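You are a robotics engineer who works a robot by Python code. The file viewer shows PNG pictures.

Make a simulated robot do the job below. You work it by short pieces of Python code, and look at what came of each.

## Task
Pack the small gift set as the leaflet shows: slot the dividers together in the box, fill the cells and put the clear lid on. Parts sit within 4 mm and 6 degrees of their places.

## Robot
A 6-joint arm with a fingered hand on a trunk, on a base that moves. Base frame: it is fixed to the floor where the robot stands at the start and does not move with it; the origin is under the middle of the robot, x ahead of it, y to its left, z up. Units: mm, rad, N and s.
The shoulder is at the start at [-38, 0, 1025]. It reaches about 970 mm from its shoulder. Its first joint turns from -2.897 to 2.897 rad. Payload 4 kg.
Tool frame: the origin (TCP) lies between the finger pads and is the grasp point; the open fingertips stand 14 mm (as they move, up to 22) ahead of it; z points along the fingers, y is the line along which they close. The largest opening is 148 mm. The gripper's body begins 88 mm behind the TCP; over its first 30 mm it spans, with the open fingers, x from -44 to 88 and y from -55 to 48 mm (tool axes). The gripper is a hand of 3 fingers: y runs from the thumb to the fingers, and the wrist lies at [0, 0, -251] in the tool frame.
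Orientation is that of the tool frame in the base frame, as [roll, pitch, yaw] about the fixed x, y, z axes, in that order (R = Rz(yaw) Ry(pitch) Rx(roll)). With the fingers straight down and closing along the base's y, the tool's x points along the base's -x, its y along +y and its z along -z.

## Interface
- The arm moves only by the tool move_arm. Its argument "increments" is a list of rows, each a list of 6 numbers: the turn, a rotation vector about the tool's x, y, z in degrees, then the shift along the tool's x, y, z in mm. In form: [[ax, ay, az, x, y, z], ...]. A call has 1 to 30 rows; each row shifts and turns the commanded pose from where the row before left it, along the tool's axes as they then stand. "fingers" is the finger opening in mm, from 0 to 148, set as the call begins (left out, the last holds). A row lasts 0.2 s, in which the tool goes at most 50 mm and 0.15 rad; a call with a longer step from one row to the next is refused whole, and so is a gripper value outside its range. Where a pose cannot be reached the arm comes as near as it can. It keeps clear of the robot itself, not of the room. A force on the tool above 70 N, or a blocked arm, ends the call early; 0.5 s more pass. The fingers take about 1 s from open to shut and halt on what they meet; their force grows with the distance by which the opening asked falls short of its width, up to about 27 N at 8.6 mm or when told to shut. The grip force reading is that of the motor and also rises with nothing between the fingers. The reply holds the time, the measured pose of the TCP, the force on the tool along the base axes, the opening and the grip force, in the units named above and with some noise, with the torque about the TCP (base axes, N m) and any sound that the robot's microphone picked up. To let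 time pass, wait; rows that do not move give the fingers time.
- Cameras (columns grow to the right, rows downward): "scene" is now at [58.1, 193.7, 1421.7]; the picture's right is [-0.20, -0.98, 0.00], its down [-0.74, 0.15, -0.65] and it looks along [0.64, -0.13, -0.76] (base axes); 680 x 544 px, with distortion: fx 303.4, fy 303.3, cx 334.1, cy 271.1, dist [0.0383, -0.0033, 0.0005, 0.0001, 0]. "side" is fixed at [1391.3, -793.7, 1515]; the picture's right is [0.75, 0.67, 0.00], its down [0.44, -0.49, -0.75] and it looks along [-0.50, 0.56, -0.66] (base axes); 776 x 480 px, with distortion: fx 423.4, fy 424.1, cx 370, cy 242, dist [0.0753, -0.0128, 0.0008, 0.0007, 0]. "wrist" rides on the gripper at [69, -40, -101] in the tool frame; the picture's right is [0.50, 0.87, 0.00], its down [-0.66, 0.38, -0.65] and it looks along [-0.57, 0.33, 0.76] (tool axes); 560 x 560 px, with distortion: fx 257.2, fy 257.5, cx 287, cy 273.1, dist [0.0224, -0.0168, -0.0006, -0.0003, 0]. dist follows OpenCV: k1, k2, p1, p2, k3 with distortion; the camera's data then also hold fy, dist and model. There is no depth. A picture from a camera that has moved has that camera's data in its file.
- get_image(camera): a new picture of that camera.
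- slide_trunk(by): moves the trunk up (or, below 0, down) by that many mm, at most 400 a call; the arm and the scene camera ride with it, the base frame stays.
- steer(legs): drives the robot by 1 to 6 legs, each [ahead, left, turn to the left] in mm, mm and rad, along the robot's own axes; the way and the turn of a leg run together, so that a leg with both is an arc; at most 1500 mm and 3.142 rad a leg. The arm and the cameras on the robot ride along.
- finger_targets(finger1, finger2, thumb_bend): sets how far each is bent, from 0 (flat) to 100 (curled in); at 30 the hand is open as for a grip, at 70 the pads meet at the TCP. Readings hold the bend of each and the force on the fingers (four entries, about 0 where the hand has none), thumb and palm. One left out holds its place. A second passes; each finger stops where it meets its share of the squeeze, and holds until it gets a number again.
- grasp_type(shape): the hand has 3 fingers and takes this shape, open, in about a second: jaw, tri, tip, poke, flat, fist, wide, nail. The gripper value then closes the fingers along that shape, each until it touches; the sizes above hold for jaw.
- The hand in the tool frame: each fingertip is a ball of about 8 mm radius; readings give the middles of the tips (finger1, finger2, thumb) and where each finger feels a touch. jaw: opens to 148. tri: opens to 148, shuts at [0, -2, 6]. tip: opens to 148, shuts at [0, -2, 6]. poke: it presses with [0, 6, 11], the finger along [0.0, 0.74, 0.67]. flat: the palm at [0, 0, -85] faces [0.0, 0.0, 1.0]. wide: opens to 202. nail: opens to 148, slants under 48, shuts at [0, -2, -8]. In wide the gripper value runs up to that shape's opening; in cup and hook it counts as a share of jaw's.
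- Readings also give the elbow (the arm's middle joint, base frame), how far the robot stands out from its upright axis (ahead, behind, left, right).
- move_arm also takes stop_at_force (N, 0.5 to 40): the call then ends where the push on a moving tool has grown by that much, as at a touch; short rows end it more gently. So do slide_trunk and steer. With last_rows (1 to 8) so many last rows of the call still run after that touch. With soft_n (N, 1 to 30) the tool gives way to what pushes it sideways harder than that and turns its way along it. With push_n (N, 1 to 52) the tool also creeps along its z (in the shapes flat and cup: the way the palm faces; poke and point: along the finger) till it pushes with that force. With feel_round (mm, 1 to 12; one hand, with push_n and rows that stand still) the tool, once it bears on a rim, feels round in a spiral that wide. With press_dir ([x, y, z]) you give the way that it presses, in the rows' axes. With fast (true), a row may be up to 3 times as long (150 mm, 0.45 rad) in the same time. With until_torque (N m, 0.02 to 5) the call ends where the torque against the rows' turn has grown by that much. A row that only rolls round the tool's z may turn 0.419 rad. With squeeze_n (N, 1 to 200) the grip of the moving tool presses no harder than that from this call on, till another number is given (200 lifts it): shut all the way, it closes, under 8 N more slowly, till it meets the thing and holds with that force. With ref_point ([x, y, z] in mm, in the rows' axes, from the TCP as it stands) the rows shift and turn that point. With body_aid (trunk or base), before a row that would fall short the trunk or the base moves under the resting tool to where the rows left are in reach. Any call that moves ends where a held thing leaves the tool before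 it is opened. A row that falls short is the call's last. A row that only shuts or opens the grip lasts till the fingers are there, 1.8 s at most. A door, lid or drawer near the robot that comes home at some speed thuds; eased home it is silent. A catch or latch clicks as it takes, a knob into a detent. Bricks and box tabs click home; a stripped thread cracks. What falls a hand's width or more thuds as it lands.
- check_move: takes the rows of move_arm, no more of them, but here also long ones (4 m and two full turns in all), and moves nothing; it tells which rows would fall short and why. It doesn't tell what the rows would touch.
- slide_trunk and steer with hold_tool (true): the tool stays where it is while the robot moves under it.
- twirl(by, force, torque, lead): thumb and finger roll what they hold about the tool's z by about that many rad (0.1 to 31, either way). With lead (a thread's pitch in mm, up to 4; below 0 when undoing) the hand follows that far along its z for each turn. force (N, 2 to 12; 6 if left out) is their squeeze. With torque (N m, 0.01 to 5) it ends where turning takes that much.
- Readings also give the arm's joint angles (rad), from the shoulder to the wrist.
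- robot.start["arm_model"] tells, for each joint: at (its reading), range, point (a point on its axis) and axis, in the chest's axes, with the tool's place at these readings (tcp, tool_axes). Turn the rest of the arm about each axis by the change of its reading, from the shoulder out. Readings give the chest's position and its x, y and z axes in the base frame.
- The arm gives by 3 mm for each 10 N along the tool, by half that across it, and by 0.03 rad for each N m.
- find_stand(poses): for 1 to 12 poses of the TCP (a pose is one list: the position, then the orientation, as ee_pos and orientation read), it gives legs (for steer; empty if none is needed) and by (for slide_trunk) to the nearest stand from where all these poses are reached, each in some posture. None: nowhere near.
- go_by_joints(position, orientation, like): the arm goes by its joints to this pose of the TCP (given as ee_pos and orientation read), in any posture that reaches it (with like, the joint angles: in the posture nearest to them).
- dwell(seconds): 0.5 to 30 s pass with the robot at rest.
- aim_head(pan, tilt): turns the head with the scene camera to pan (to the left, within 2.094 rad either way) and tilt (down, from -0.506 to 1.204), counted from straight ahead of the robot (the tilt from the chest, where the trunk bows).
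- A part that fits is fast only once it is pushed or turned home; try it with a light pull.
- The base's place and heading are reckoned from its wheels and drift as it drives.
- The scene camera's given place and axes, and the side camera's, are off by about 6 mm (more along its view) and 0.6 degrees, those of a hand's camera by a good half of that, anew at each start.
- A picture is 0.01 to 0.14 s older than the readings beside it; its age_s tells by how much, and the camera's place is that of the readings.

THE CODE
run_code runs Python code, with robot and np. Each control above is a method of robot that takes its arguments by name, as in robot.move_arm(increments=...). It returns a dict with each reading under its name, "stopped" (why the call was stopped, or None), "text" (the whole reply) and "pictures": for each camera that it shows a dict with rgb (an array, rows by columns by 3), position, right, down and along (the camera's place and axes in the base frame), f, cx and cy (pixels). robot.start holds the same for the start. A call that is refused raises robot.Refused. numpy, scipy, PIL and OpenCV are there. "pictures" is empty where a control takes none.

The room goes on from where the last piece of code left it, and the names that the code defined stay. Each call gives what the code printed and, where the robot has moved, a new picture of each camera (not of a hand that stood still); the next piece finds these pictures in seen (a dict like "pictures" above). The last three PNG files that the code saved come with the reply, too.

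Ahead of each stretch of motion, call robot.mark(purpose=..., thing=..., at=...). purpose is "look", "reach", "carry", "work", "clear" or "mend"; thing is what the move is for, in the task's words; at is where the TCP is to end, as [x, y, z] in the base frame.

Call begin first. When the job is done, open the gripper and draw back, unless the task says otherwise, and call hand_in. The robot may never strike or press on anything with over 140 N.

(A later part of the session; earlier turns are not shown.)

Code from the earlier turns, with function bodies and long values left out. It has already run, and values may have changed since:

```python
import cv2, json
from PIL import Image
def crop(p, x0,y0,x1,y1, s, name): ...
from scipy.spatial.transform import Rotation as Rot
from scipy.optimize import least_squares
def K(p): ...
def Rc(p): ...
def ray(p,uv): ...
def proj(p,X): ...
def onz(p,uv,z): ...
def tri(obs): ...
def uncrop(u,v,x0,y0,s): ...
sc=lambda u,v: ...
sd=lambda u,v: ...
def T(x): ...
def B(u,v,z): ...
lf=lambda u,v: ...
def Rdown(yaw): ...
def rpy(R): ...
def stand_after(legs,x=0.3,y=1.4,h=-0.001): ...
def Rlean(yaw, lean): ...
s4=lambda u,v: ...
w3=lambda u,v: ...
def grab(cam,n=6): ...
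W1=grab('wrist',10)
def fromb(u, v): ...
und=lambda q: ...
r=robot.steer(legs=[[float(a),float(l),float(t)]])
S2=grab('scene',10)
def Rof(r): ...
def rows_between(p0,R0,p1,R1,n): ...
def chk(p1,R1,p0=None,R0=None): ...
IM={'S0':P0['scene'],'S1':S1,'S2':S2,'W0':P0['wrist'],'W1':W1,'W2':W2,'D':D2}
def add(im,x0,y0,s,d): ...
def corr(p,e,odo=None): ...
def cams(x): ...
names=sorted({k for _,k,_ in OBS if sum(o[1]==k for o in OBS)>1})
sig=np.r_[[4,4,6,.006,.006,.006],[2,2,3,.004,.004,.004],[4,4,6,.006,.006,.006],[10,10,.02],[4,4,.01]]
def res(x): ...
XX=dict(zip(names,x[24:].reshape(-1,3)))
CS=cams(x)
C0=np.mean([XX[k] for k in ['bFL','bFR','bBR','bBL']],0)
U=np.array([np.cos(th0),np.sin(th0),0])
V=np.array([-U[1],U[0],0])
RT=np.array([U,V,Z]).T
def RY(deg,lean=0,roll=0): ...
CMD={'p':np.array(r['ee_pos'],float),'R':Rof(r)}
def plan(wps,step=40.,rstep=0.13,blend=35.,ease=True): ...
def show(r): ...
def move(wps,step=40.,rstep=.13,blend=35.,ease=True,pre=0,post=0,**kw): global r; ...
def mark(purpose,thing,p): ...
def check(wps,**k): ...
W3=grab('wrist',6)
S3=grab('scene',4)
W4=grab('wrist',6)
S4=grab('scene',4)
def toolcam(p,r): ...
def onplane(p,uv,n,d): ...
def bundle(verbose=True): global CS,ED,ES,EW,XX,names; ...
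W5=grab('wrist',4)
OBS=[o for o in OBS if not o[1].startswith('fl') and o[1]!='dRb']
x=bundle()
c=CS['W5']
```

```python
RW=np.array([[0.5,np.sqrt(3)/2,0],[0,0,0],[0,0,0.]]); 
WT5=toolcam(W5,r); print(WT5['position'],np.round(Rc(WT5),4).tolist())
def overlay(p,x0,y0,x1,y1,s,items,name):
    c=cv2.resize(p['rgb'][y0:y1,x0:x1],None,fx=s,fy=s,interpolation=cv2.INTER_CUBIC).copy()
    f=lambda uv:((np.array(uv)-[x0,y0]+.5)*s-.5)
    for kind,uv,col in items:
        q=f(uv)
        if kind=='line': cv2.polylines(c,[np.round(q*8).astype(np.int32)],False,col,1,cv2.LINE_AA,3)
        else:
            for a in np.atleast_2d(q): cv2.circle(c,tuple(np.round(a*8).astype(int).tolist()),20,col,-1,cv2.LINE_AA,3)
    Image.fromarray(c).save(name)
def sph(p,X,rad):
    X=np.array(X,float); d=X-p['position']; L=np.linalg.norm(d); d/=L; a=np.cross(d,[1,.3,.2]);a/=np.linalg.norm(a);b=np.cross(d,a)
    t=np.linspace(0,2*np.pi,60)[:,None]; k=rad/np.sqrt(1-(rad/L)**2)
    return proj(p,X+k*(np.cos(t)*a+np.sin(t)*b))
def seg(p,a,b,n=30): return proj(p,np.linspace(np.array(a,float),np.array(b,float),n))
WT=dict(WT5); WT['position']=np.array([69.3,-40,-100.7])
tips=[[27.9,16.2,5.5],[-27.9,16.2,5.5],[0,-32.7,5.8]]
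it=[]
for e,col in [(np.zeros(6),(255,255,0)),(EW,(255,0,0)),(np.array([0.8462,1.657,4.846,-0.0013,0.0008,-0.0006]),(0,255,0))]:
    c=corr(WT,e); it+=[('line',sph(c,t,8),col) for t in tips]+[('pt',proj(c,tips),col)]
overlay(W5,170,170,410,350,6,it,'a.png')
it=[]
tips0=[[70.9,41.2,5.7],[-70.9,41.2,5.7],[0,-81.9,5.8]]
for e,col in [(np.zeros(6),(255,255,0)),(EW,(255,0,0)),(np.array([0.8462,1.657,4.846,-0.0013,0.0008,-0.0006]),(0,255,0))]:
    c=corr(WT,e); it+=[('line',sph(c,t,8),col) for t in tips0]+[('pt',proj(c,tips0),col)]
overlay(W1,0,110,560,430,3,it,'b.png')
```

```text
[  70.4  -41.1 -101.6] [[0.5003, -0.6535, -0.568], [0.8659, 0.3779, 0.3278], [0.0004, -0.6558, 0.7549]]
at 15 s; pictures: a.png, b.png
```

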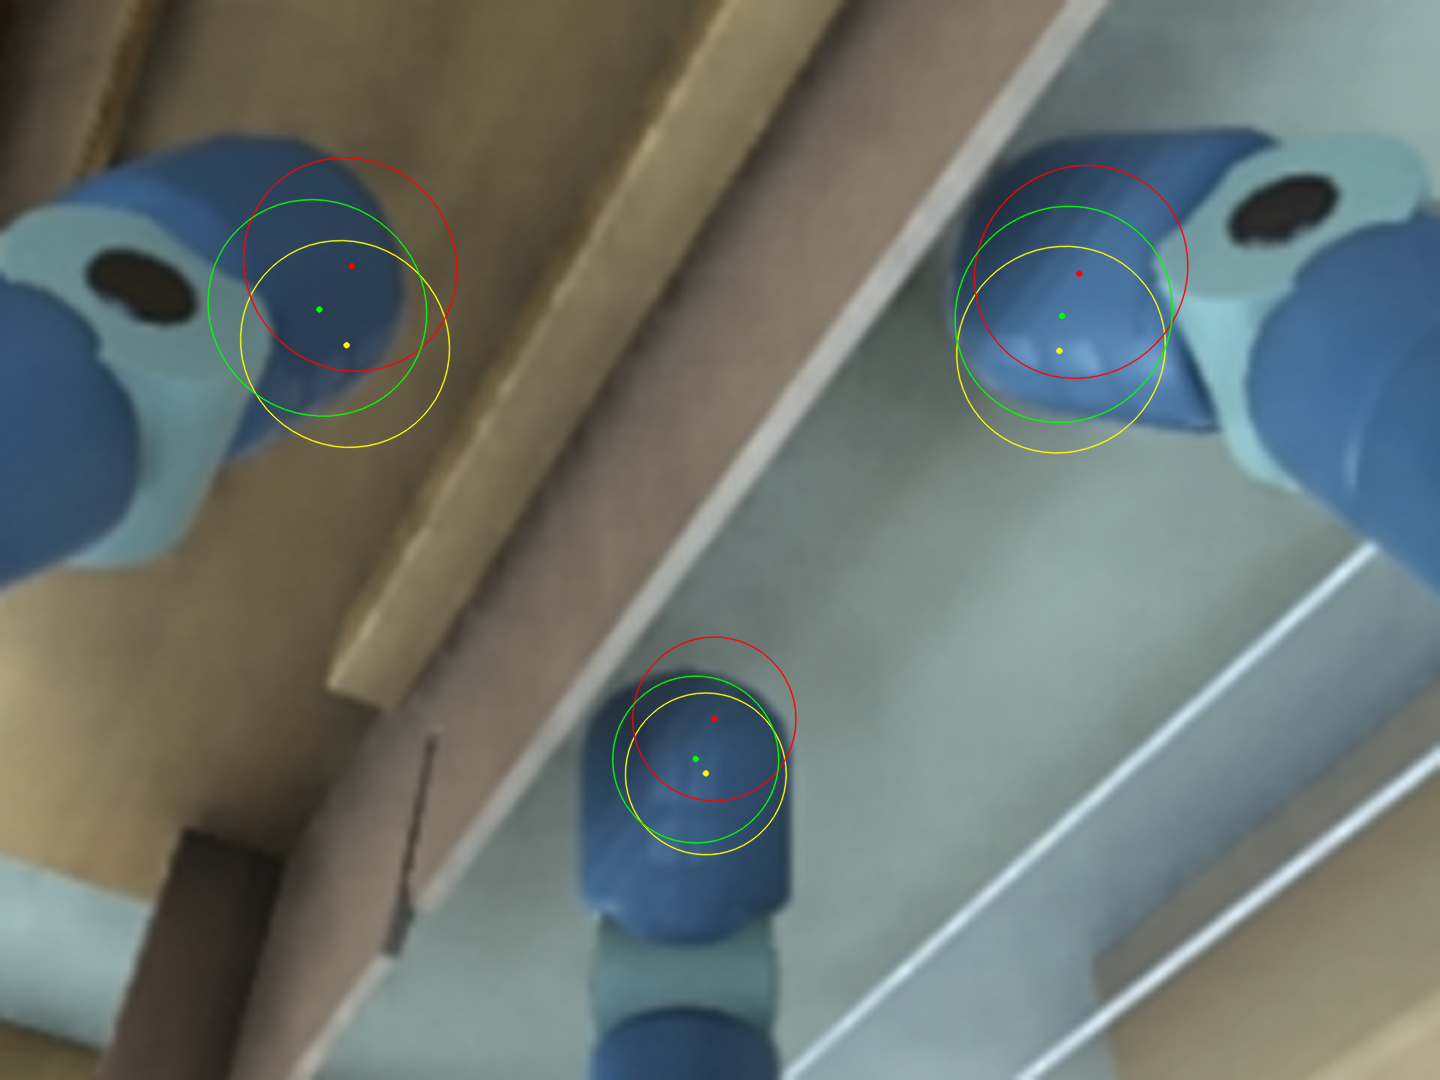

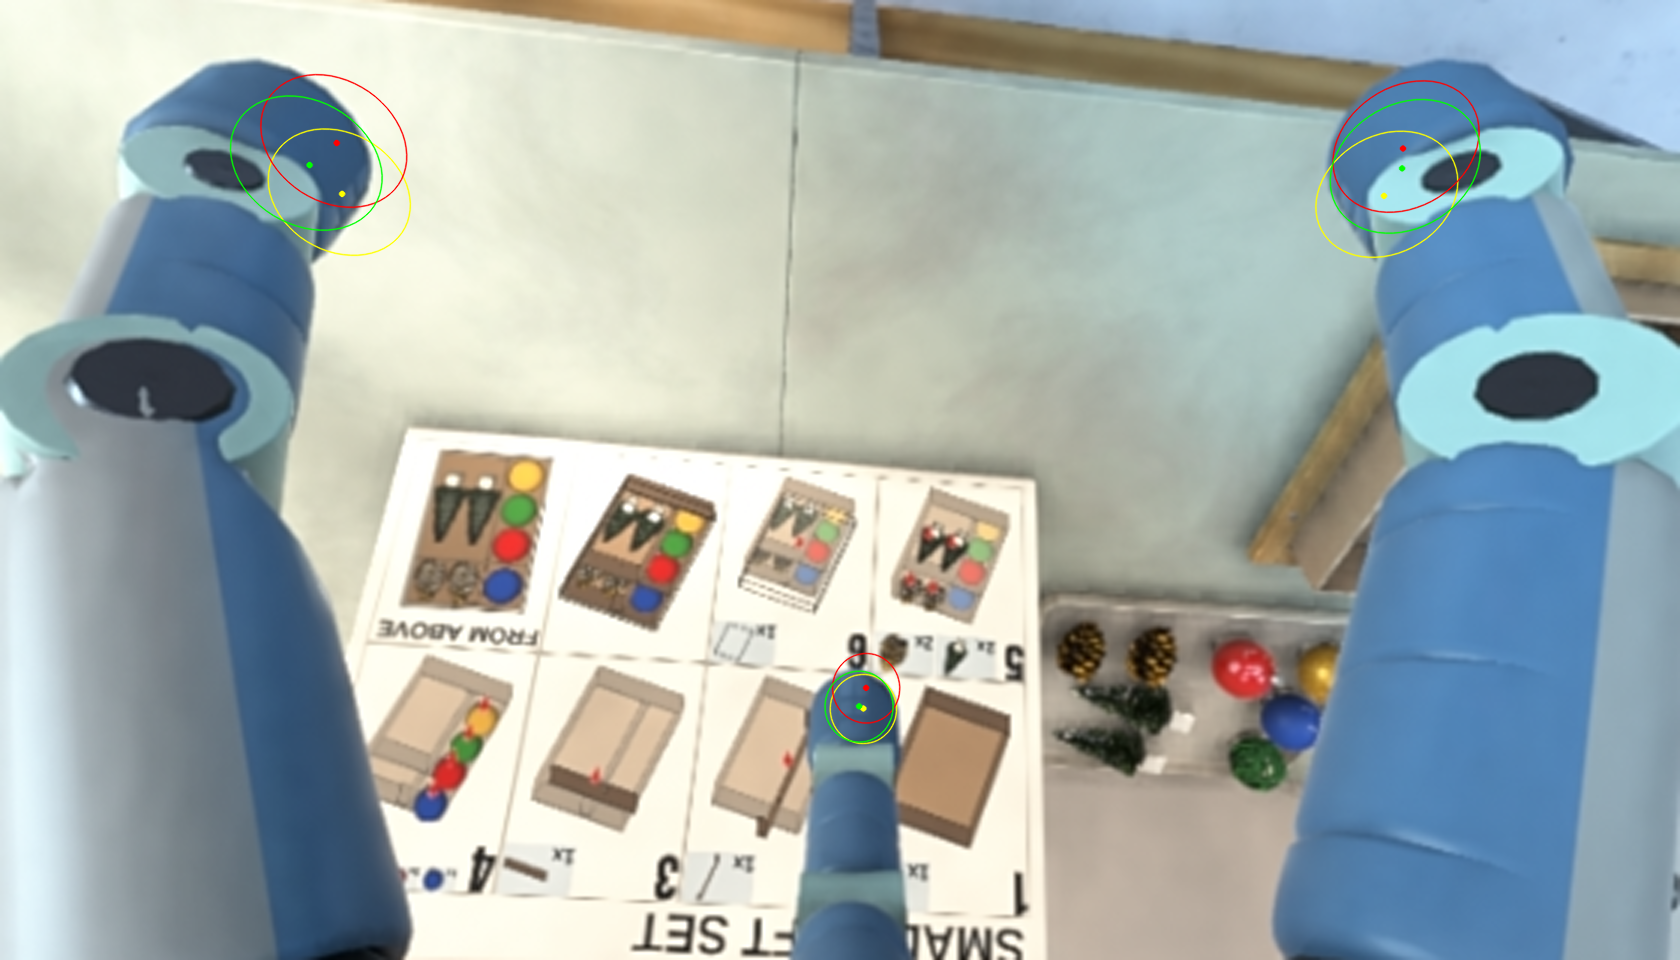

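```python
for k,p in [('S2',S2),('S3',S3),('S4',S4),('S5',seen['scene'])]: print(k,p['position'],np.round(p['along'],4).tolist())
CT=np.array([69.3,-40,-100.7])
RWT=np.array([[0.5,-0.6535,-0.5685],[0.866,0.3773,0.3282],[0,-0.6563,0.7545]]); u_,s_,vt=np.linalg.svd(RWT); RWT=u_@vt
def tcp_from(p):
    R=Rc(p)@RWT.T; return np.array(p['position'])-R@CT,R
for k,c,R in [('W3',B(-45,10,1010),RY(-55)),('W4',B(-54,268,925),RY(-90)),('W5',B(-44.5,271.5,850),RY(-90))]:
    p,Rm=tcp_from(IM[k]); print(k,RT.T@(p-c),np.round(np.degrees(RT.T@Rot.from_matrix(Rm@R.T).as_rotvec()),2).tolist())
p,Rm=tcp_from(seen['wrist']); print(RT.T@(p-CMD['p']))
q=robot.get_image(camera='wrist'); print(q['text'],q['taken']); p,Rm=tcp_from(q['pictures']['wrist']); print(RT.T@(p-CMD['p']))
print(r['robot x, y, heading'],r['chest position'])
```

```text
S2 [ 407.5  -23.3 1421.7] [0.6492, 0.0606, -0.7582]
S3 [ 407.5  -23.3 1421.7] [0.6492, 0.0607, -0.7582]
S4 [ 407.5  -23.3 1421.7] [0.6492, 0.0606, -0.7582]
S5 [ 407.5  -23.3 1421.7] [0.6492, 0.0606, -0.7582]
W3 [-2.   2.4 -0.4] [-0.08, 0.37, -0.01]
W4 [-0.5  0.8 -0.4] [-0.03, -0.07, 0.08]
W5 [-0.3  2.8  1. ] [0.02, 0.01, 0.1]
[-0.3  2.8  1. ]
taken 
[-0.3  2.8  1. ]
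[406.5, -225.5, 0.295] [343.7, -244.7, 1030.1]
at 15 s; pictures: none, as the robot has not moved
```

```python
def shift(a,b,x0,y0,x1,y1):
    A=cv2.cvtColor(a['rgb'][y0:y1,x0:x1],cv2.COLOR_RGB2GRAY).astype(np.float32);Bb=cv2.cvtColor(b['rgb'][y0:y1,x0:x1],cv2.COLOR_RGB2GRAY).astype(np.float32)
    M=np.eye(2,3,dtype=np.float32); cv2.findTransformECC(A,Bb,M,cv2.MOTION_TRANSLATION,(3,100,1e-6)); return np.round(M[:,2],2).tolist()
S5=grab('scene',4)
for b in (S3,S4,S5): print(shift(S2,b,160,470,330,535),shift(S2,b,340,470,425,540))
# finger features (tool frame) for the hand camera
WT=dict(W5); WT['position']=CT; WT['right'],WT['down'],WT['along']=RWT.T
def finger_res(e):
    c=corr(WT,e); out=[]
    # finger2 mid line lies in the camera's symmetry plane
    for X_,px in [([-27.9,16.1,5.5],uncrop(686,800,170,170,6)[0]),([-70.9,40.9,5.7],uncrop(855,720,0,110,3)[0]),([-62,35.8,-44],uncrop(852,890,0,110,3)[0])]:
        out.append((proj(c,X_)[0,0]-px)/0.4)
    # tip silhouettes: inner extreme of thumb and finger1, top of finger2 (ball of 8 mm, loose)
    a=sph(c,[0,-32.7,5.8],8)[:,0].max()-uncrop(405,290,170,170,6)[0]; b=sph(c,[27.9,16.2,5.5],8)[:,0].min()-uncrop(950,290,170,170,6)[0]
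    a0=sph(c,[0,-81.9,5.8],8)[:,0].max()-uncrop(372,165,0,110,3)[0]; b0=sph(c,[70.9,41.2,5.7],8)[:,0].min()-uncrop(1329,165,0,110,3)[0]
    out+=[(a+b)/2/.7,(a0+b0)/2/.7,(a-b)/2/2.,(a0-b0)/2/2.]
    out+=[(sph(c,[-27.9,16.2,5.5],8)[:,1].min()-uncrop(686,670,170,170,6)[1])/1.5,(sph(c,[-70.9,41.2,5.7],8)[:,1].min()-uncrop(855,672,0,110,3)[1])/1.2]
    return np.array(out)
s2=least_squares(lambda e:np.r_[finger_res(e),e/sig[6:12]],np.zeros(6),x_scale=sig[6:12]); print(np.round(s2.x,4).tolist(),finger_res(s2.x))
PSIG=[.5,.5,.5,.0012,.0012,.0012]
def bundle(verbose=True):
    global XX,CS,EW,ES,ED,names
    names=sorted({k for _,k,_ in OBS if sum(o[1]==k for o in OBS)>1})
    X0=np.array([tri([(IM[i],uv) for i,k,uv in OBS if k==n])[0] for n in names])
    ims=list(IM); ni=len(ims)
    sg=np.r_[sig,np.tile(PSIG,ni)]; N=len(sg)
    def cams2(x):
        cs=cams(x); return {k:corr(cs[k],x[24+6*i:30+6*i]) for i,k in enumerate(ims)}
    idx={im:([names.index(k) for i,k,uv in OBS if i==im and k in names],np.array([uv for i,k,uv in OBS if i==im and k in names])) for im in ims}
    def res(x):
        cs=cams2(x); Xs=x[N:].reshape(-1,3)
        e=np.concatenate([((proj(cs[im],Xs[a])-b)/0.35).ravel() for im,(a,b) in idx.items() if len(a)])
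        e=np.sign(e)*np.sqrt(2*(np.sqrt(1+e*e)-1))
        return np.r_[e,x[:N]/sg,finger_res(x[6:12])]
    sol=least_squares(res,np.r_[np.zeros(N),X0.ravel()],x_scale=np.r_[sg,np.ones(X0.size)],max_nfev=25)
    x=sol.x; XX=dict(zip(names,x[N:].reshape(-1,3))); CS=cams2(x); ES,EW,ED=x[:6],x[6:12],x[12:18]
    if verbose:
        print(np.round(x[:24],4).tolist(), np.sqrt(np.mean(sol.fun**2)))
        for n in names: print(n,T(XX[n]),end='; ')
        print()
        for i,k,uv in OBS:
            if k in XX:
                e=proj(CS[i],XX[k])[0]-uv
                if np.linalg.norm(e)>1.0: print('out',i,k,e)
        for i,k in enumerate(ims): print(k,np.round(x[24+6*i:30+6*i]*[1,1,1,1000,1000,1000],1),end='; ')
    return x
OBS=[o for o in OBS if not (o[1] in('railL','slot') or (o[0]=='W4' and o[1]=='fR'))]
x=bundle()
```

```text
[-0.15000000596046448, 0.03999999910593033] [-0.009999999776482582, 0.009999999776482582]
[-0.23999999463558197, 0.029999999329447746] [0.019999999552965164, 0.019999999552965164]
[-0.029999999329447746, -0.029999999329447746] [0.05000000074505806, 0.009999999776482582]
[1.762, 1.5977, 5.1264, -0.001, -0.0003, -0.0002] [ 0.2 -0.4  0.1  0.5 -0.4  0.6  0.5  0.6 -0.3]
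[-2.029, -1.8871, 3.0114, -0.0071, -0.0028, 0.0041, 1.8, 1.8059, 5.7542, -0.0013, -0.0006, 0.0008, -1.1256, -0.3189, 3.2447, -0.0051, 0.0066, -0.0013, -1.2753, 0.1285, 0.0074, -0.6743, -1.3858, 0.0044] 0.6408900021030948
bBL [111.   75.2 854.9]; bBR [110.9 -72.7 854.9]; bFL [-104.8   76.4  854.6]; bFR [-105.1  -72.8  853.6]; blue [305.5  12.8 829.3]; dL [-46.8 377.6 858.3]; dR [-47.  165.9 858.4]; fL [-62.  376.8 858.5]; fR [-62.4 165.9 859. ]; gold [235.3  13.2 829.8]; green [376.6  13.  828.6]; hBL [130.2  95.6 811.5]; hBR [133.4 -91.4 805.3]; hFL [-125.6   96.1  808.9]; hFR [-125.1  -93.4  807.7]; kBL [195.1 383.2 813.7]; kBR [192.5 158.3 815.9]; kFL [ 35.1 384.  814.9]; kFR [ 34.8 158.6 814.3]; lBL [193.2 383.4 842.5]; lBR [192.2 157.8 843.9]; lFL [ 35.6 384.5 842.4]; lFR [ 34.7 158.  842.5]; rBR [-31.4 148.  803.6]; rFL [-129.3  396.2  804.9]; rFR [-130.2  147.5  803.9]; railR [-56.8 209.7 816.3]; red [234.8 -62.1 830.2]; sL [-108.5  344.5  858. ]; sR [-108.5  199.9  858.1]; slotB [-47.9 224.8 833. ]; slotL [-47.5 229.4 859.5]; slotR [-46.8 221.1 858.3]; sslot [-109.9  290.3  833.8]; 
out W0 hFR [-0.1  1. ]
out W2 hFL [-0.1 -1.4]
out W4 bFL [-0.3 -1.2]
out W4 railR [-1.3 -0.2]
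S0 [-0.2 -0.1 -0.1  0.  -0.9  0.3]; S1 [ 0.1  0.1 -0.1  0.1  0.3 -0.5]; S2 [ 0.1 -0.   0.3 -0.4  0.5  0.4]; W0 [-0.2  0.  -0.2  0.3 -0.3 -0.6]; W1 [-0.1  0.2 -0.  -0.8 -0.3  0.6]; W2 [ 0.1 -0.2  0.1  0.4  0.2 -0.7]; D [-0.  -0.   0.  -0.2  0.3 -0.1]; W3 [ 0.4  0.3  0.2 -0.8  0.2  0.3]; W4 [-0.   0.1  0.1  0.4  0.3  0.4]; W5 [-0.4 -0.3  0.   0.3 -0.4  0.4];
at 15 s; pictures: none, as the robot has not moved
```

```python
CMD['p']=CMD['p']+RT@np.array([-0.8,1.9,0.1])
def here(): return T(CMD['p'])
def cam(p): return corr(p,{(560,560):EW,(544,680):ES,(480,776):ED}[p['rgb'].shape[:2]])
print(here())
move([],pre=1,fingers=0,squeeze_n=15)
W6=grab('wrist',3)
crop(W6,100,0,500,400,3,'a.png')
```

```text
[-45.3 273.4 850.1]
t 17.1 tcp [-43.6 273.2 850.3] err [ 1.7 -0.2  0.2] rot err [0.0, -0.03, 0.14] F [-0.2  0.7  0.3] M [-0.0, 0.01, -0.02] w 3.9 grip 14.5 [0.0, 0.0, 0.0, 0.1, 13.0, 0.0] tips [[5.8, 4.3, 5.0], [-4.6, 4.0, 5.0], [0.0, -8.4, 4.7]] j [-0.883, 0.332, 0.0, 2.002, -0.23, 0.7, 0.915] stopped None
   > mean force: [-0.06, 0.14, 0.08]
   > touch: [-, -, [0.4, -3.5, 4.9]]
   > joints allow a turn about the tool's z of: [2.094, -3.84]
at 17 s; pictures: scene, wrist, side, a.png
```

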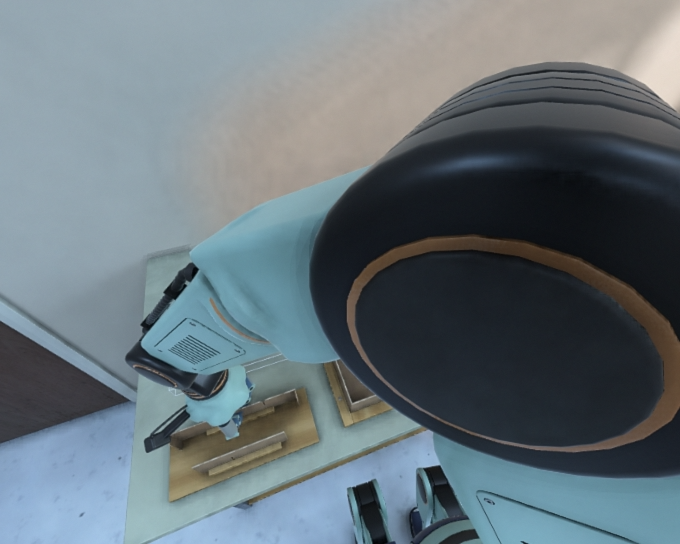

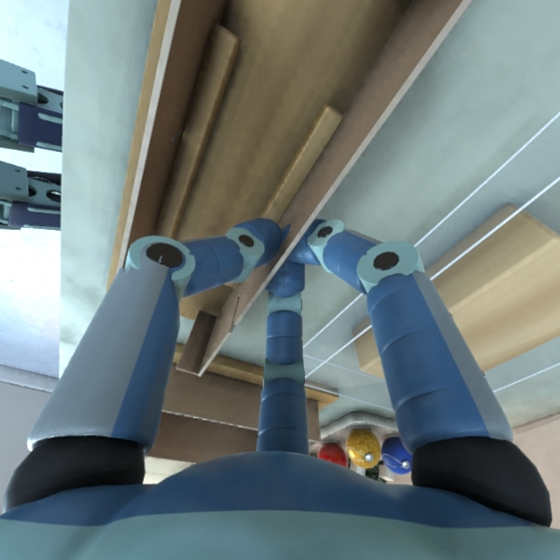

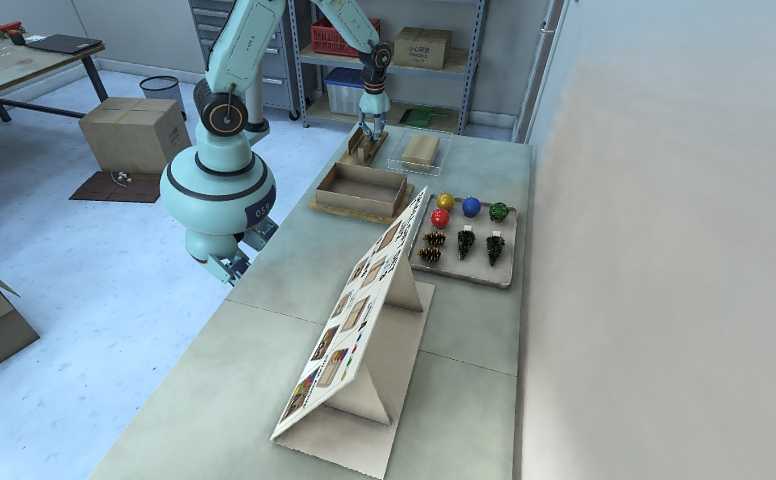

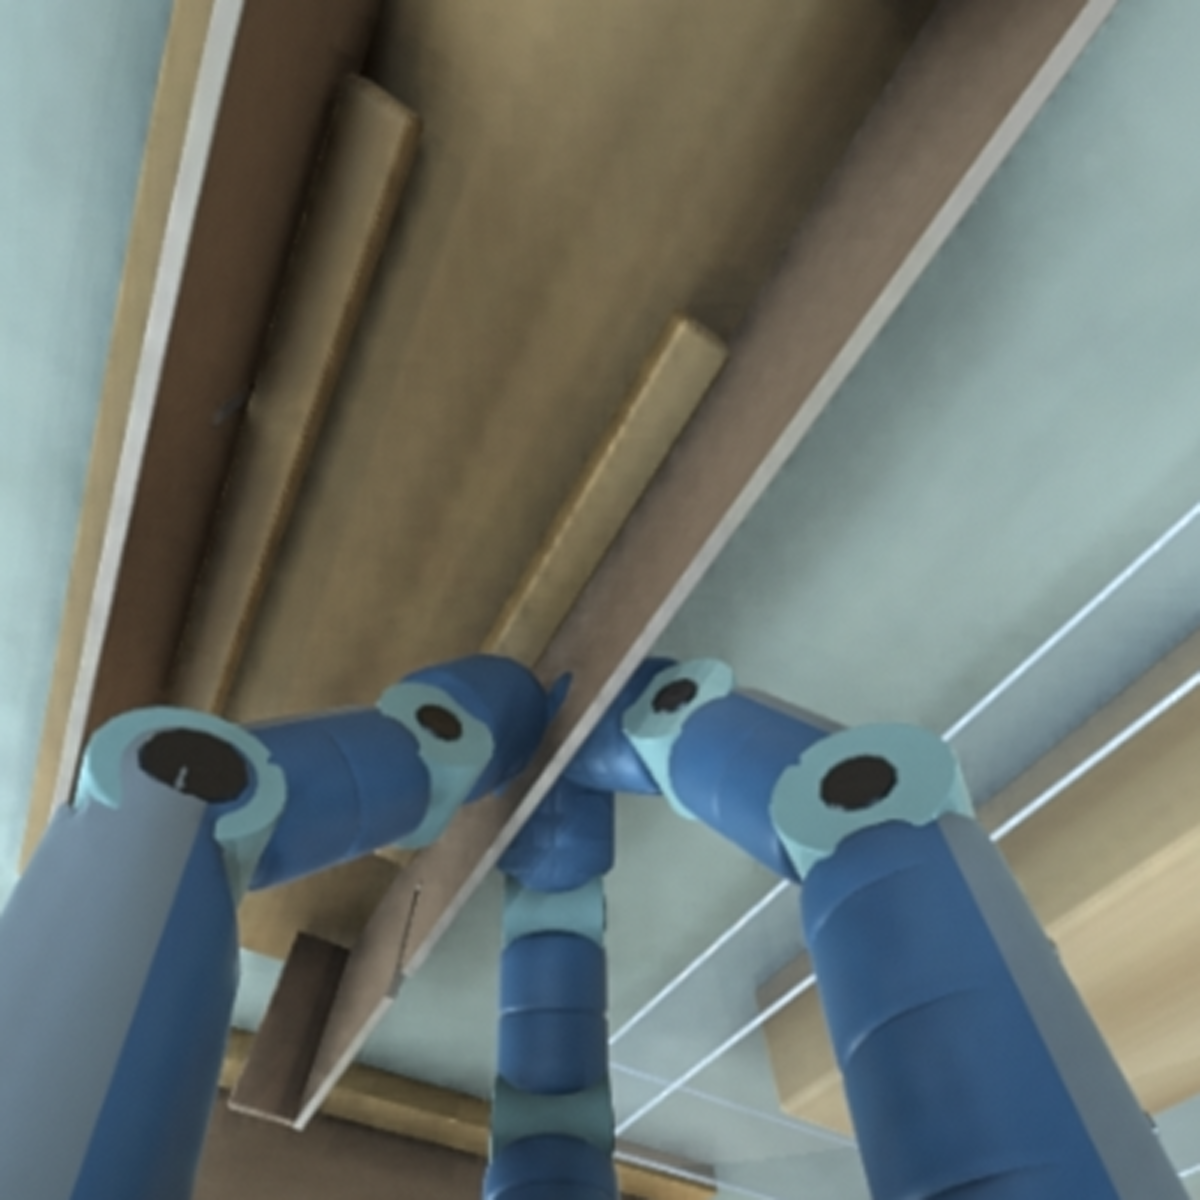

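```python
mark('carry','long divider',B(3,22,848))
h=here()
move([(B(h[0],h[1],866),RY(-90)),(B(h[0],h[1],925),RY(-90))],step=18,post=1)
W7=grab('wrist',3)
crop(W7,100,0,500,400,3,'a.png')
crop(grab('side',3),320,80,440,190,8,'b.png')
```

```text
t 18.7 tcp [-44.4 271.9 925.2] err [ 0.9 -1.5  0.2] rot err [0.0, -0.03, 0.14] F [0.  0.5 0. ] M [-0.01, 0.02, 0.0] w 3.9 grip 14.5 [0.1, 0.0, 0.0, 0.1, 13.2, 0.1] tips [[5.8, 4.3, 5.0], [-5.3, 3.2, 5.5], [0.0, -8.4, 4.7]] j [-0.906, 0.206, 0.0, 1.936, -0.194, 0.892, 0.883] stopped None
   > touch: [-, -, [-0.3, -4.1, 5.5]]
   > joints allow a turn about the tool's z of: [2.094, -3.84]
at 19 s; pictures: scene, wrist, side, a.png, b.png
```

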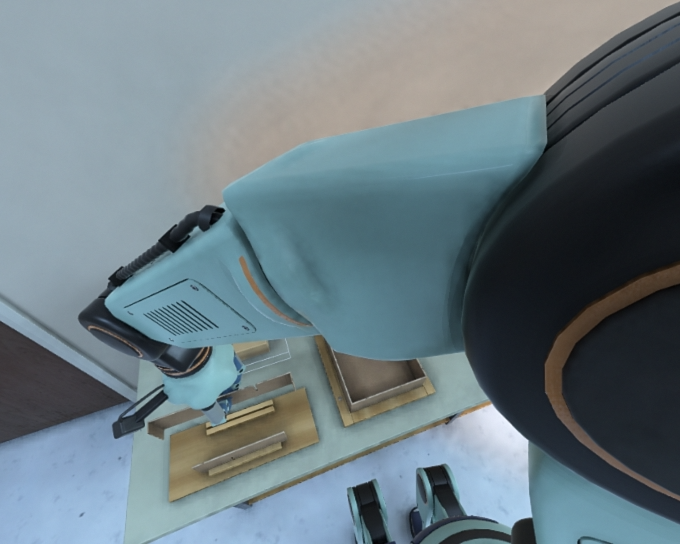

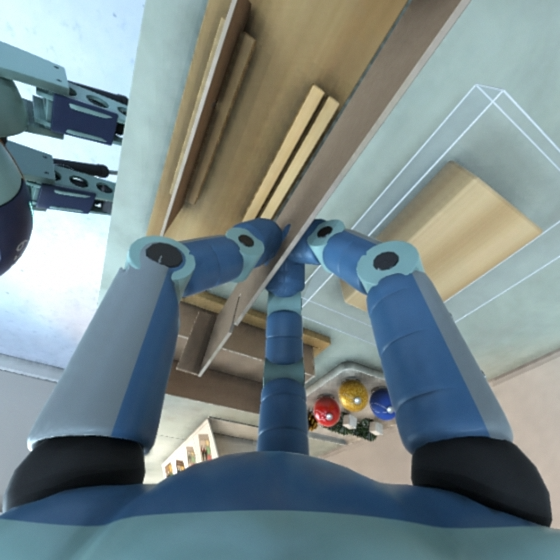

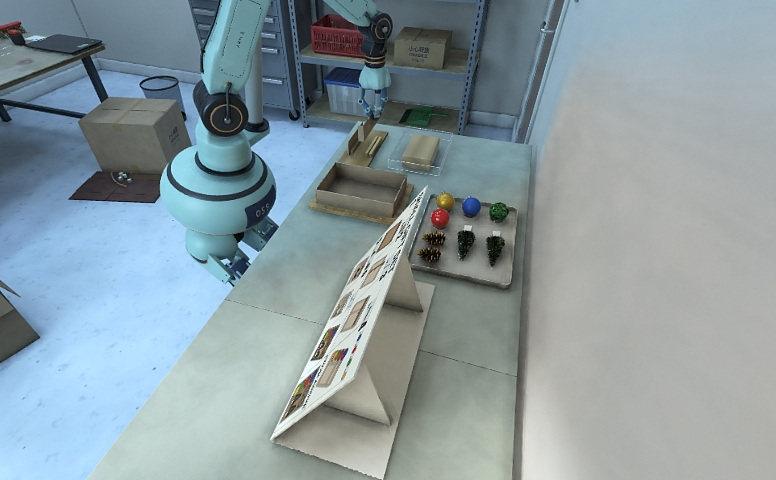

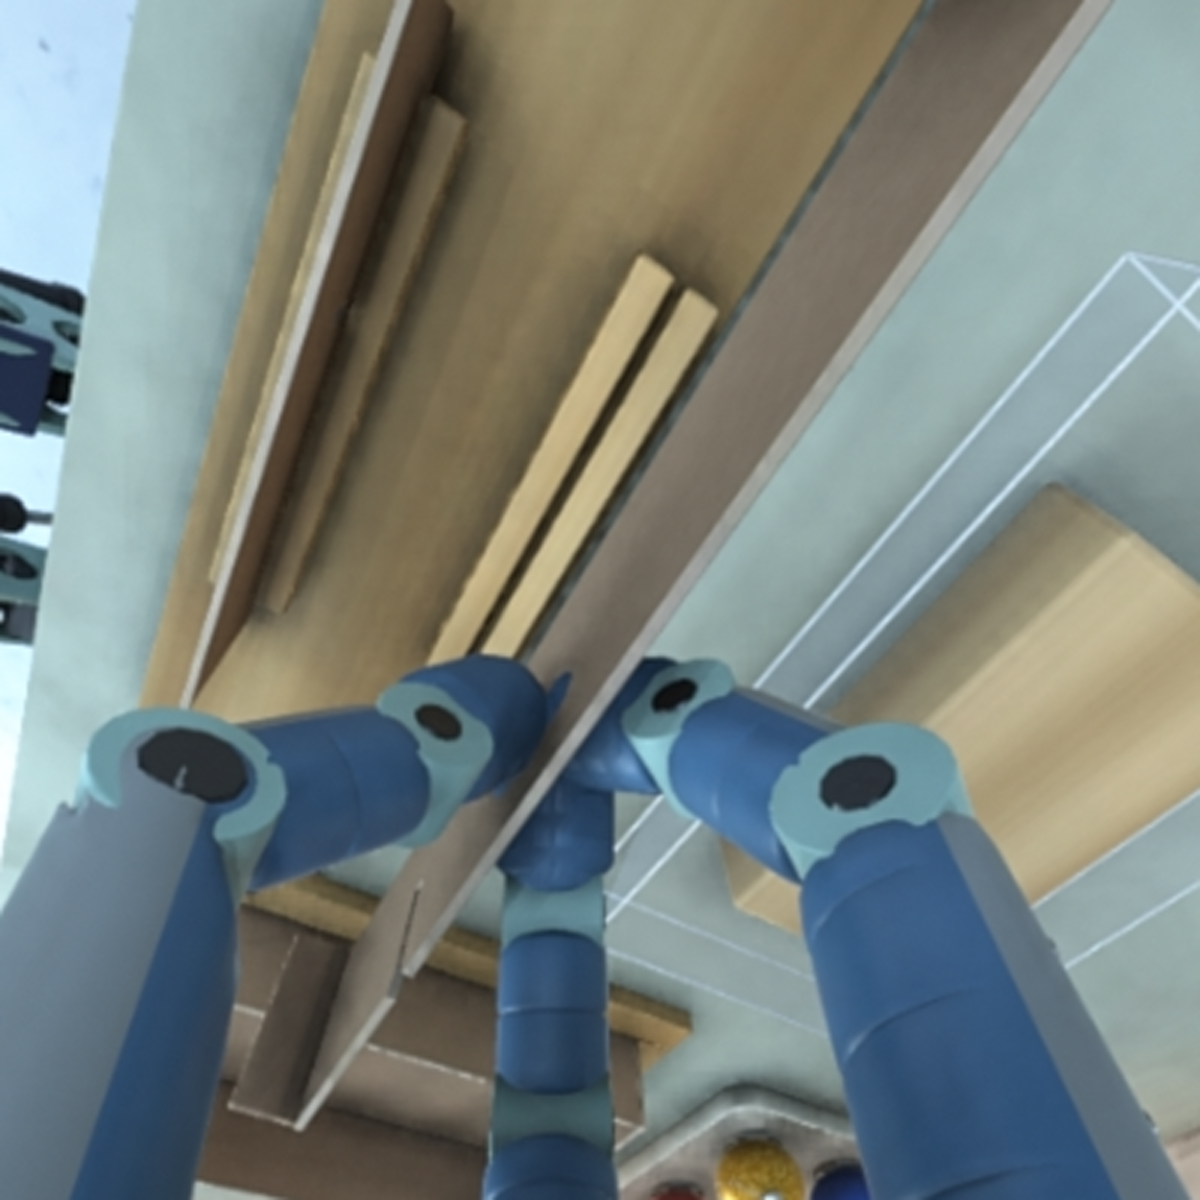

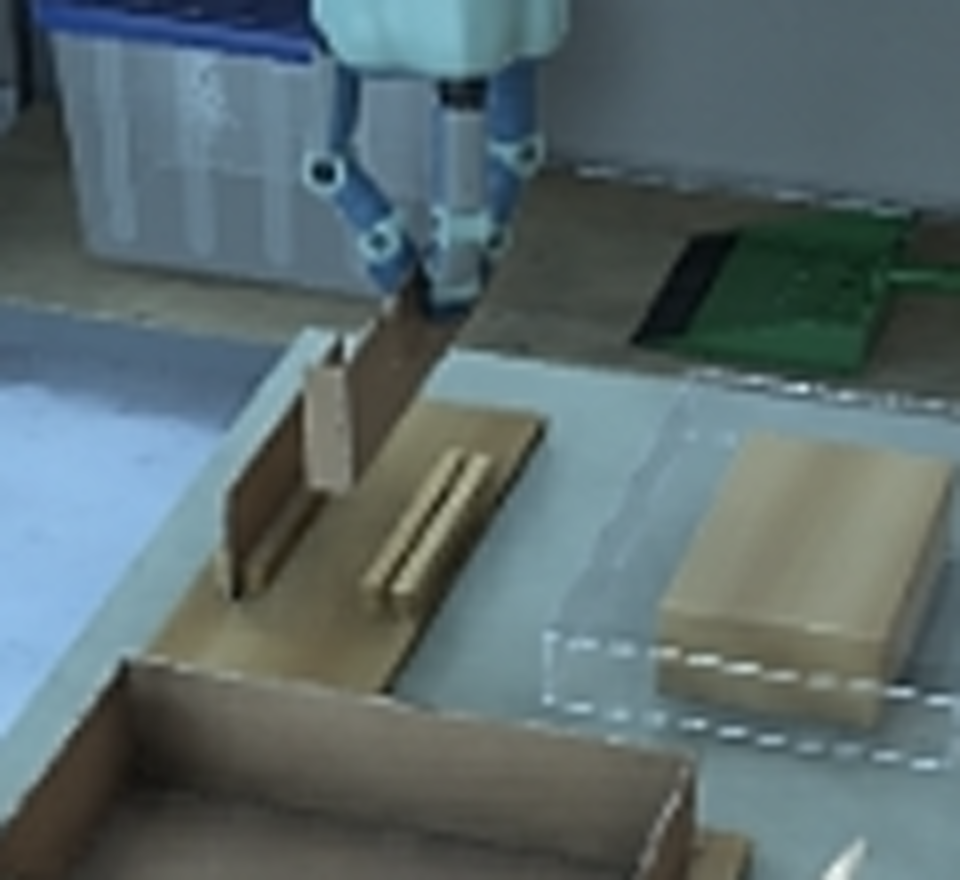

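```python
def sidebyside(ps,x0,y0,x1,y1,s,name):
    Image.fromarray(np.hstack([cv2.resize(p['rgb'][y0:y1,x0:x1],None,fx=s,fy=s,interpolation=cv2.INTER_CUBIC) for p in ps])).save(name)
sidebyside([W5,W7],170,275,260,385,9,'a.png')
def profile(p,a,b,kind,n=12,w=4.):
    # sub-pixel ridge/edge positions across the picture line a-b
    g=p['rgb'].astype(np.float32).mean(2); a=np.array(a,float);b=np.array(b,float); d=(b-a)/np.linalg.norm(b-a); nn=np.array([-d[1],d[0]]); out=[]
    ts=np.arange(-w,w+.01,.1)
    for c in np.linspace(a,b,n):
        P=c+ts[:,None,None]*nn+np.arange(-2,2.1,.5)[None,:,None]*d
        v=cv2.remap(g,P[...,0].astype(np.float32),P[...,1].astype(np.float32),cv2.INTER_CUBIC).mean(1)
        v=np.convolve(np.pad(v,4,'edge'),np.ones(9)/9,'valid'); gr=np.gradient(v)
        if kind=='ridge': i=np.argmax(v); t=(ts[np.argmax(gr[:i+1])]+ts[i+np.argmin(gr[i:])])/2
        elif kind=='up': t=ts[np.argmax(gr)]
        elif kind=='down': t=ts[np.argmin(gr)]
        else: t=ts[np.argmax(abs(gr))]
        out.append(c+t*nn)
    return np.array(out)
u3=lambda u,v:uncrop(u,v,100,0,3)
top7=np.r_[profile(W7,u3(1080,20),u3(650,640),'ridge',10,5),profile(W7,u3(500,845),u3(420,955),'ridge',3,3),profile(W7,u3(385,1010),u3(310,1115),'ridge',3,3)]
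bot7=profile(W7,u3(920,25),u3(545,635),'abs',10,2.5)
top5=np.r_[profile(W5,u3(1110,20),u3(450,930),'ridge',14,5),profile(W5,u3(395,1000),u3(322,1103),'ridge',3,3)]
overlay(W7,100,0,500,400,3,[('pt',top7,(255,0,0)),('pt',bot7,(0,255,0))],'b.png')
c5=CS['W5']; print([T(onz(c5,q,858.4))[:2].tolist() for q in top5][::2])
```

```text
[[-46.48736313884634, 369.3028876522461], [-46.47949209354514, 358.7369896260905], [-46.505522531666436, 346.6929578346623], [-46.57952885245632, 332.232756581122], [-46.631618052664464, 314.1994158182807], [-46.755379806779885, 290.95922450163437], [-46.87679205946645, 259.96907914576974], [-47.20460384385006, 216.2274009662125], [-47.19645184987686, 172.24252295751484]]
at 19 s; pictures: a.png, b.png
```

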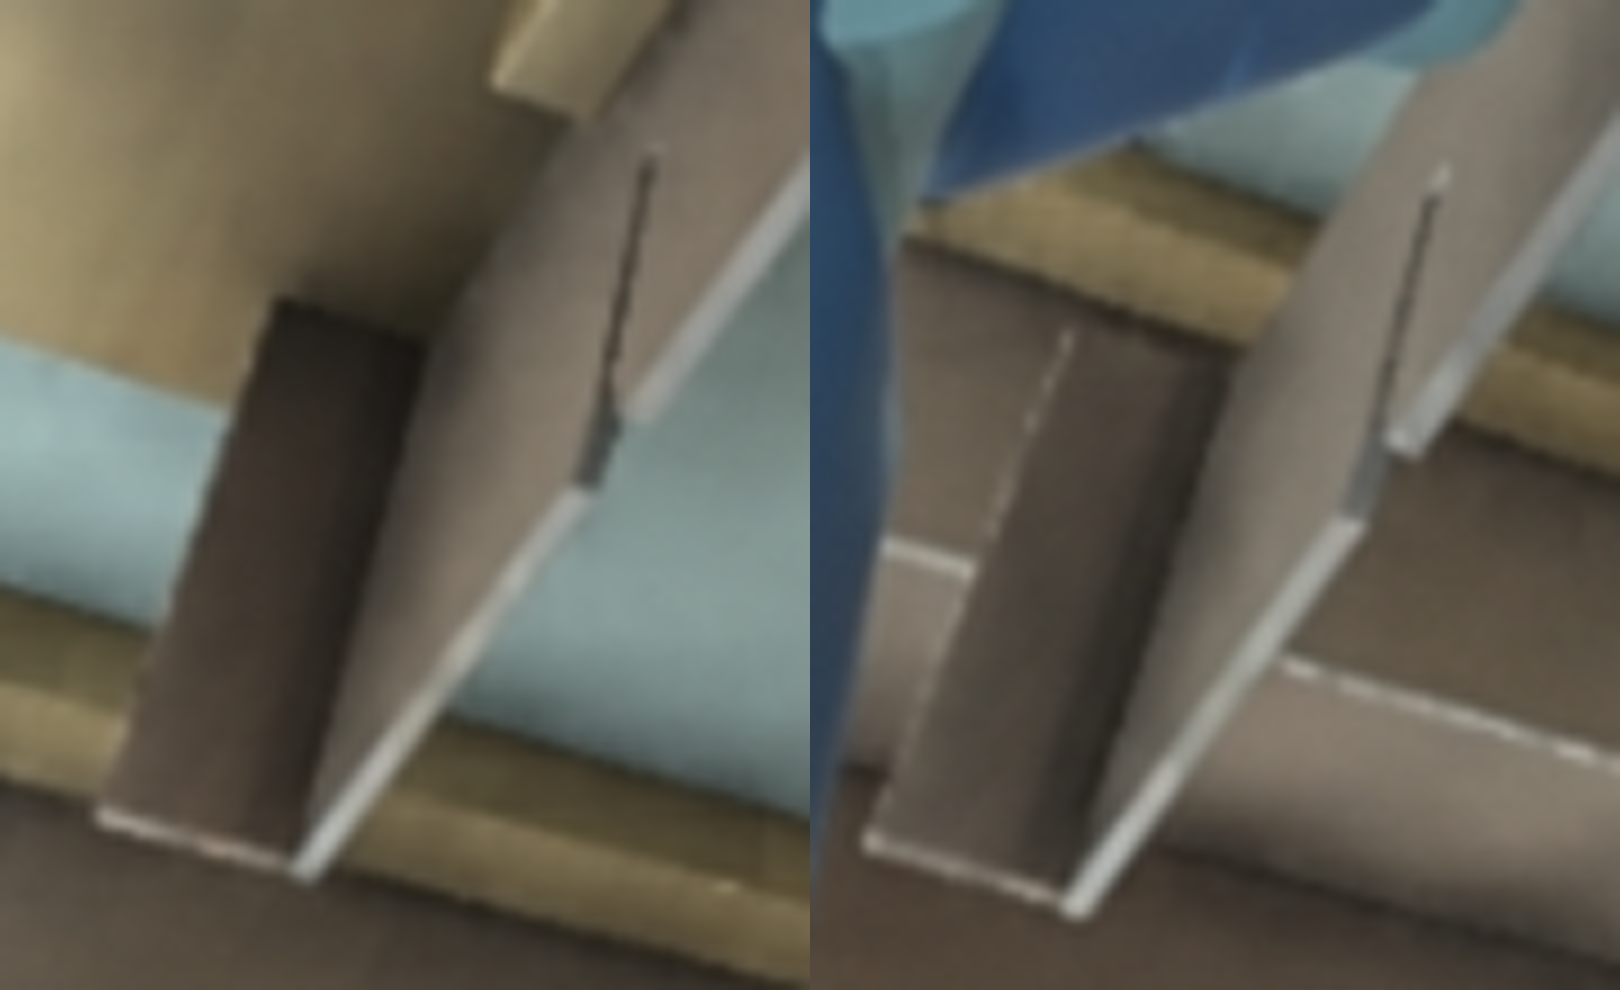

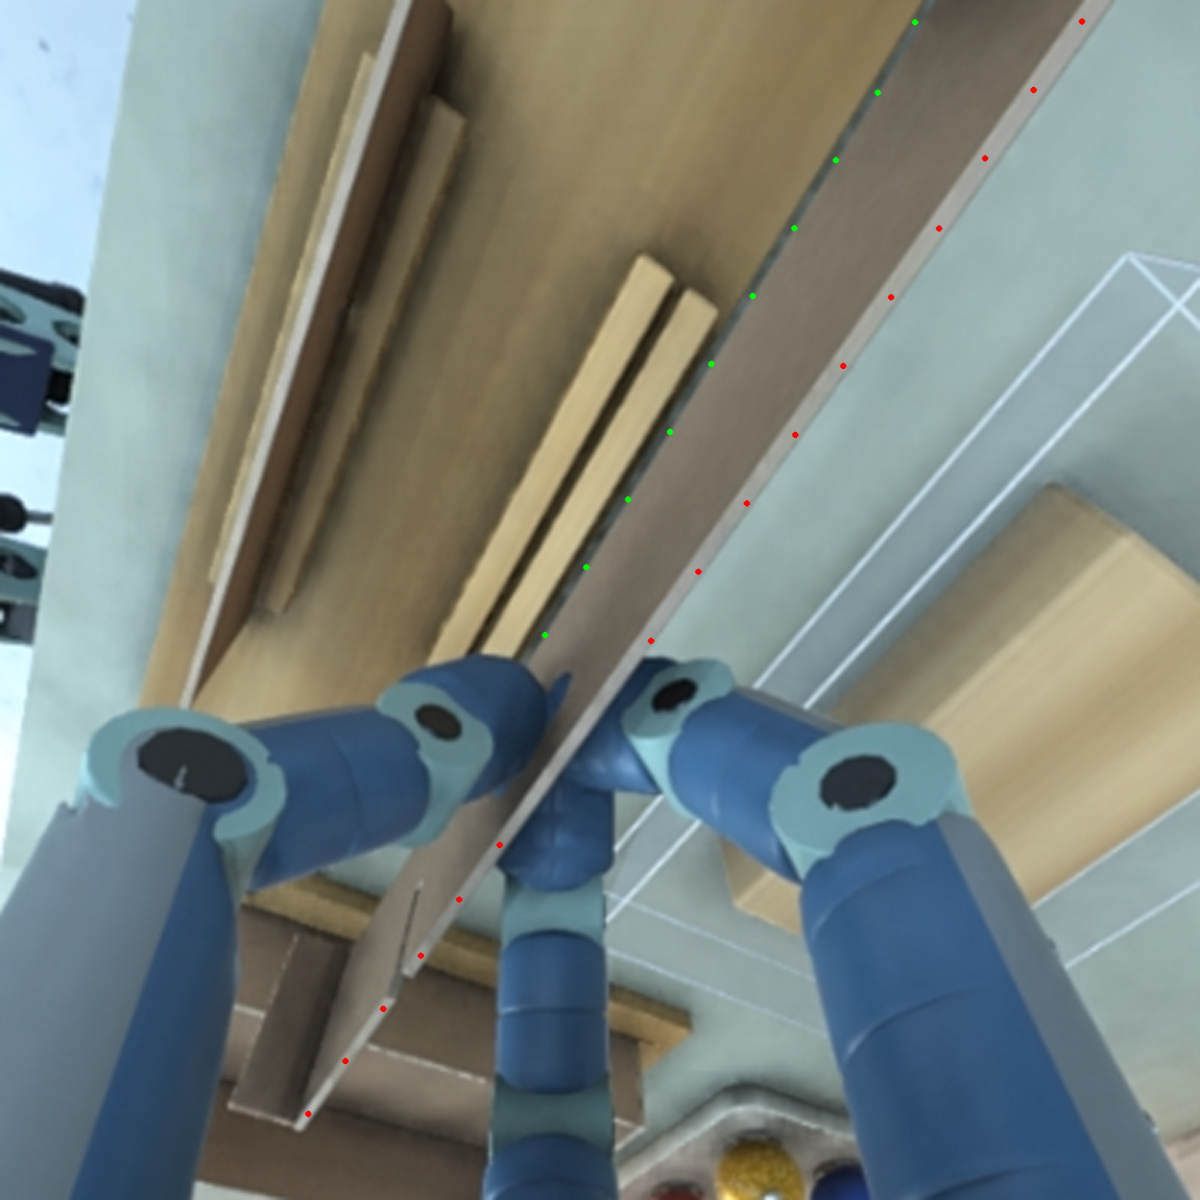

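```python
u9=lambda u,v:uncrop(u,v,170,275,9)
def onu(c,uv,u): return onplane(c,uv,U,C0@U+u)
a5=dict(dR=(303,878),fR=(97,818),slotR=(588,490),slotL=(628,420),slotB=(652,155),fb=(277,297),ib=(420,343))
a7=dict(dR=(264,915),fR=(56,840),slotR=(543,520),slotL=(592,453),slotB=(632,175),fb=(258,328),ib=(420,372))
M={k:onz(c5,u9(*a5[k]),858.4) for k in('dR','fR','slotR','slotL')}
M['slotB']=onu(c5,u9(*a5['slotB']),-47.9); M['fb']=onplane(c5,u9(*a5['fb']),V,C0@V+167); M['ib']=onplane(c5,u9(*a5['ib']),V,C0@V+167.5)
print({k:T(v).round(1).tolist() for k,v in M.items()})
# tool frame at W5
WTc=corr(WT,EW)
def tool_of(c):
    R=Rc(c)@Rc(WTc).T; return c['position']-R@WTc['position'],R
p5,R5=tool_of(c5); print('tcp',T(p5))
toT=lambda X:(np.array(X)-p5)@R5
Mt={k:toT(v) for k,v in M.items()}
lineT=[toT(B(-47.2,166,858.4)),toT(B(-46.45,377.6,858.4))]; lineB=[toT(B(-48.1,166,806)),toT(B(-47.35,377.6,806))]
def ptline(c,uvs,a,b):
    out=[]
    for uv in uvs:
        o,d=ray(c,uv); n=np.cross(a-o,b-o); n/=np.linalg.norm(n); out.append(d@n*c['f'])
    return np.array(out)
def rig(x): 
    R=Rot.from_rotvec(x[3:]).as_matrix(); return lambda X:(np.array(X)-[0,-2,5])@R.T+[0,-2,5]+x[:3]
def f(x):
    g=rig(x)
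    return np.r_[np.concatenate([(proj(WTc,g(Mt[k]))[0]-u9(*a7[k]))/.3 for k in a7]),ptline(WTc,top7,g(lineT[0]),g(lineT[1]))/.4,ptline(WTc,bot7,g(lineB[0]),g(lineB[1]))/1.5,x/[1,3,1.5,.1,.01,.03]]
s=least_squares(f,np.zeros(6)); print(s.x[:3],np.degrees(s.x[3:]),np.round(s.fun,1))
g=rig(s.x); LD=dict(topR=g(lineT[0]),topL=g(lineT[1]),botR=g(toT(B(-47.2,166,806))),botL=g(toT(B(-46.45,377.6,806))))
print(LD)
```

```text
{'dR': [-46.9, 164.4, 858.4], 'fR': [-62.9, 165.5, 858.4], 'slotR': [-46.7, 220.7, 858.4], 'slotL': [-47.3, 228.4, 858.4], 'slotB': [-47.9, 225.2, 833.1], 'fb': [-62.8, 167.0, 808.4], 'ib': [-49.5, 167.5, 808.6]}
tcp [-45.4 274.3 850.7]
[ 0.2 -1.8 -2.9] [-2.3 -0.4 -0.1] [ 0.5 -0.2  0.2  2.3  1.9 -0.1 -1.5 -1.8 -0.5  2.1  3.6 -2.1 -3.3  0.2 -2.3 -2.1 -2.1 -0.2  0.3  0.9  1.5  1.8  2.   3.3 -0.5 -1.5 -0.4 -0.1 -0.5 -0.  -0.8
 -0.  -0.   0.   0.   0.1  0.1  0.   0.   0.1  0.2 -0.6 -1.9 -0.4 -0.6 -0.1]
{'topR': array([-108.1,   -4.1,  -11.3]), 'topL': array([103.5,  -3.5,  -9.9]), 'botR': array([-108.4,   -1.9,   41.1]), 'botL': array([103.2,  -1.4,  42.5])}
at 19 s; pictures: none, as the robot has not moved
```

```python
wp=[(B(-20,120,930),RY(-35)),(B(0.5,21.5,925),RY(0)),(B(0.5,21.5,904),RY(0))]
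print(check(wp,step=35))
move(wp,step=35,post=1)
W8=grab('wrist',5); S8=grab('scene',6); D8=grab('side',6)
crop(W8,100,0,500,400,3,'a.png'); crop(S8,290,250,460,440,6,'b.png'); crop(D8,300,120,430,230,9,'c.png')
```

```text
every row is in reach
fingertips at the last pose, as now bent (base frame): [[697.0, -39.0, 900.0], [707.0, -35.0, 900.0], [708.0, -48.0, 900.0]]
t 21.9 tcp [  0.3  20.2 905.3] err [-0.2 -1.3  1.3] rot err [0.15, -0.4, -0.24] F [-0.1  0.2  0.2] M [0.0, -0.02, 0.02] w 3.8 grip 15.0 [0.0, 0.0, 0.0, 0.0, 13.1, 0.0] tips [[5.8, 3.1, 4.7], [-5.3, 3.2, 5.5], [0.0, -8.4, 4.7]] j [-0.257, 0.04, 0.0, 2.164, -0.068, 0.749, -1.401] stopped None
   > touch: [-, -, [-0.1, -4.8, 4.6]]
   > joints allow a turn about the tool's z of: [4.363, -1.571]
at 22 s; pictures: scene, wrist, side, a.png, b.png, c.png
```

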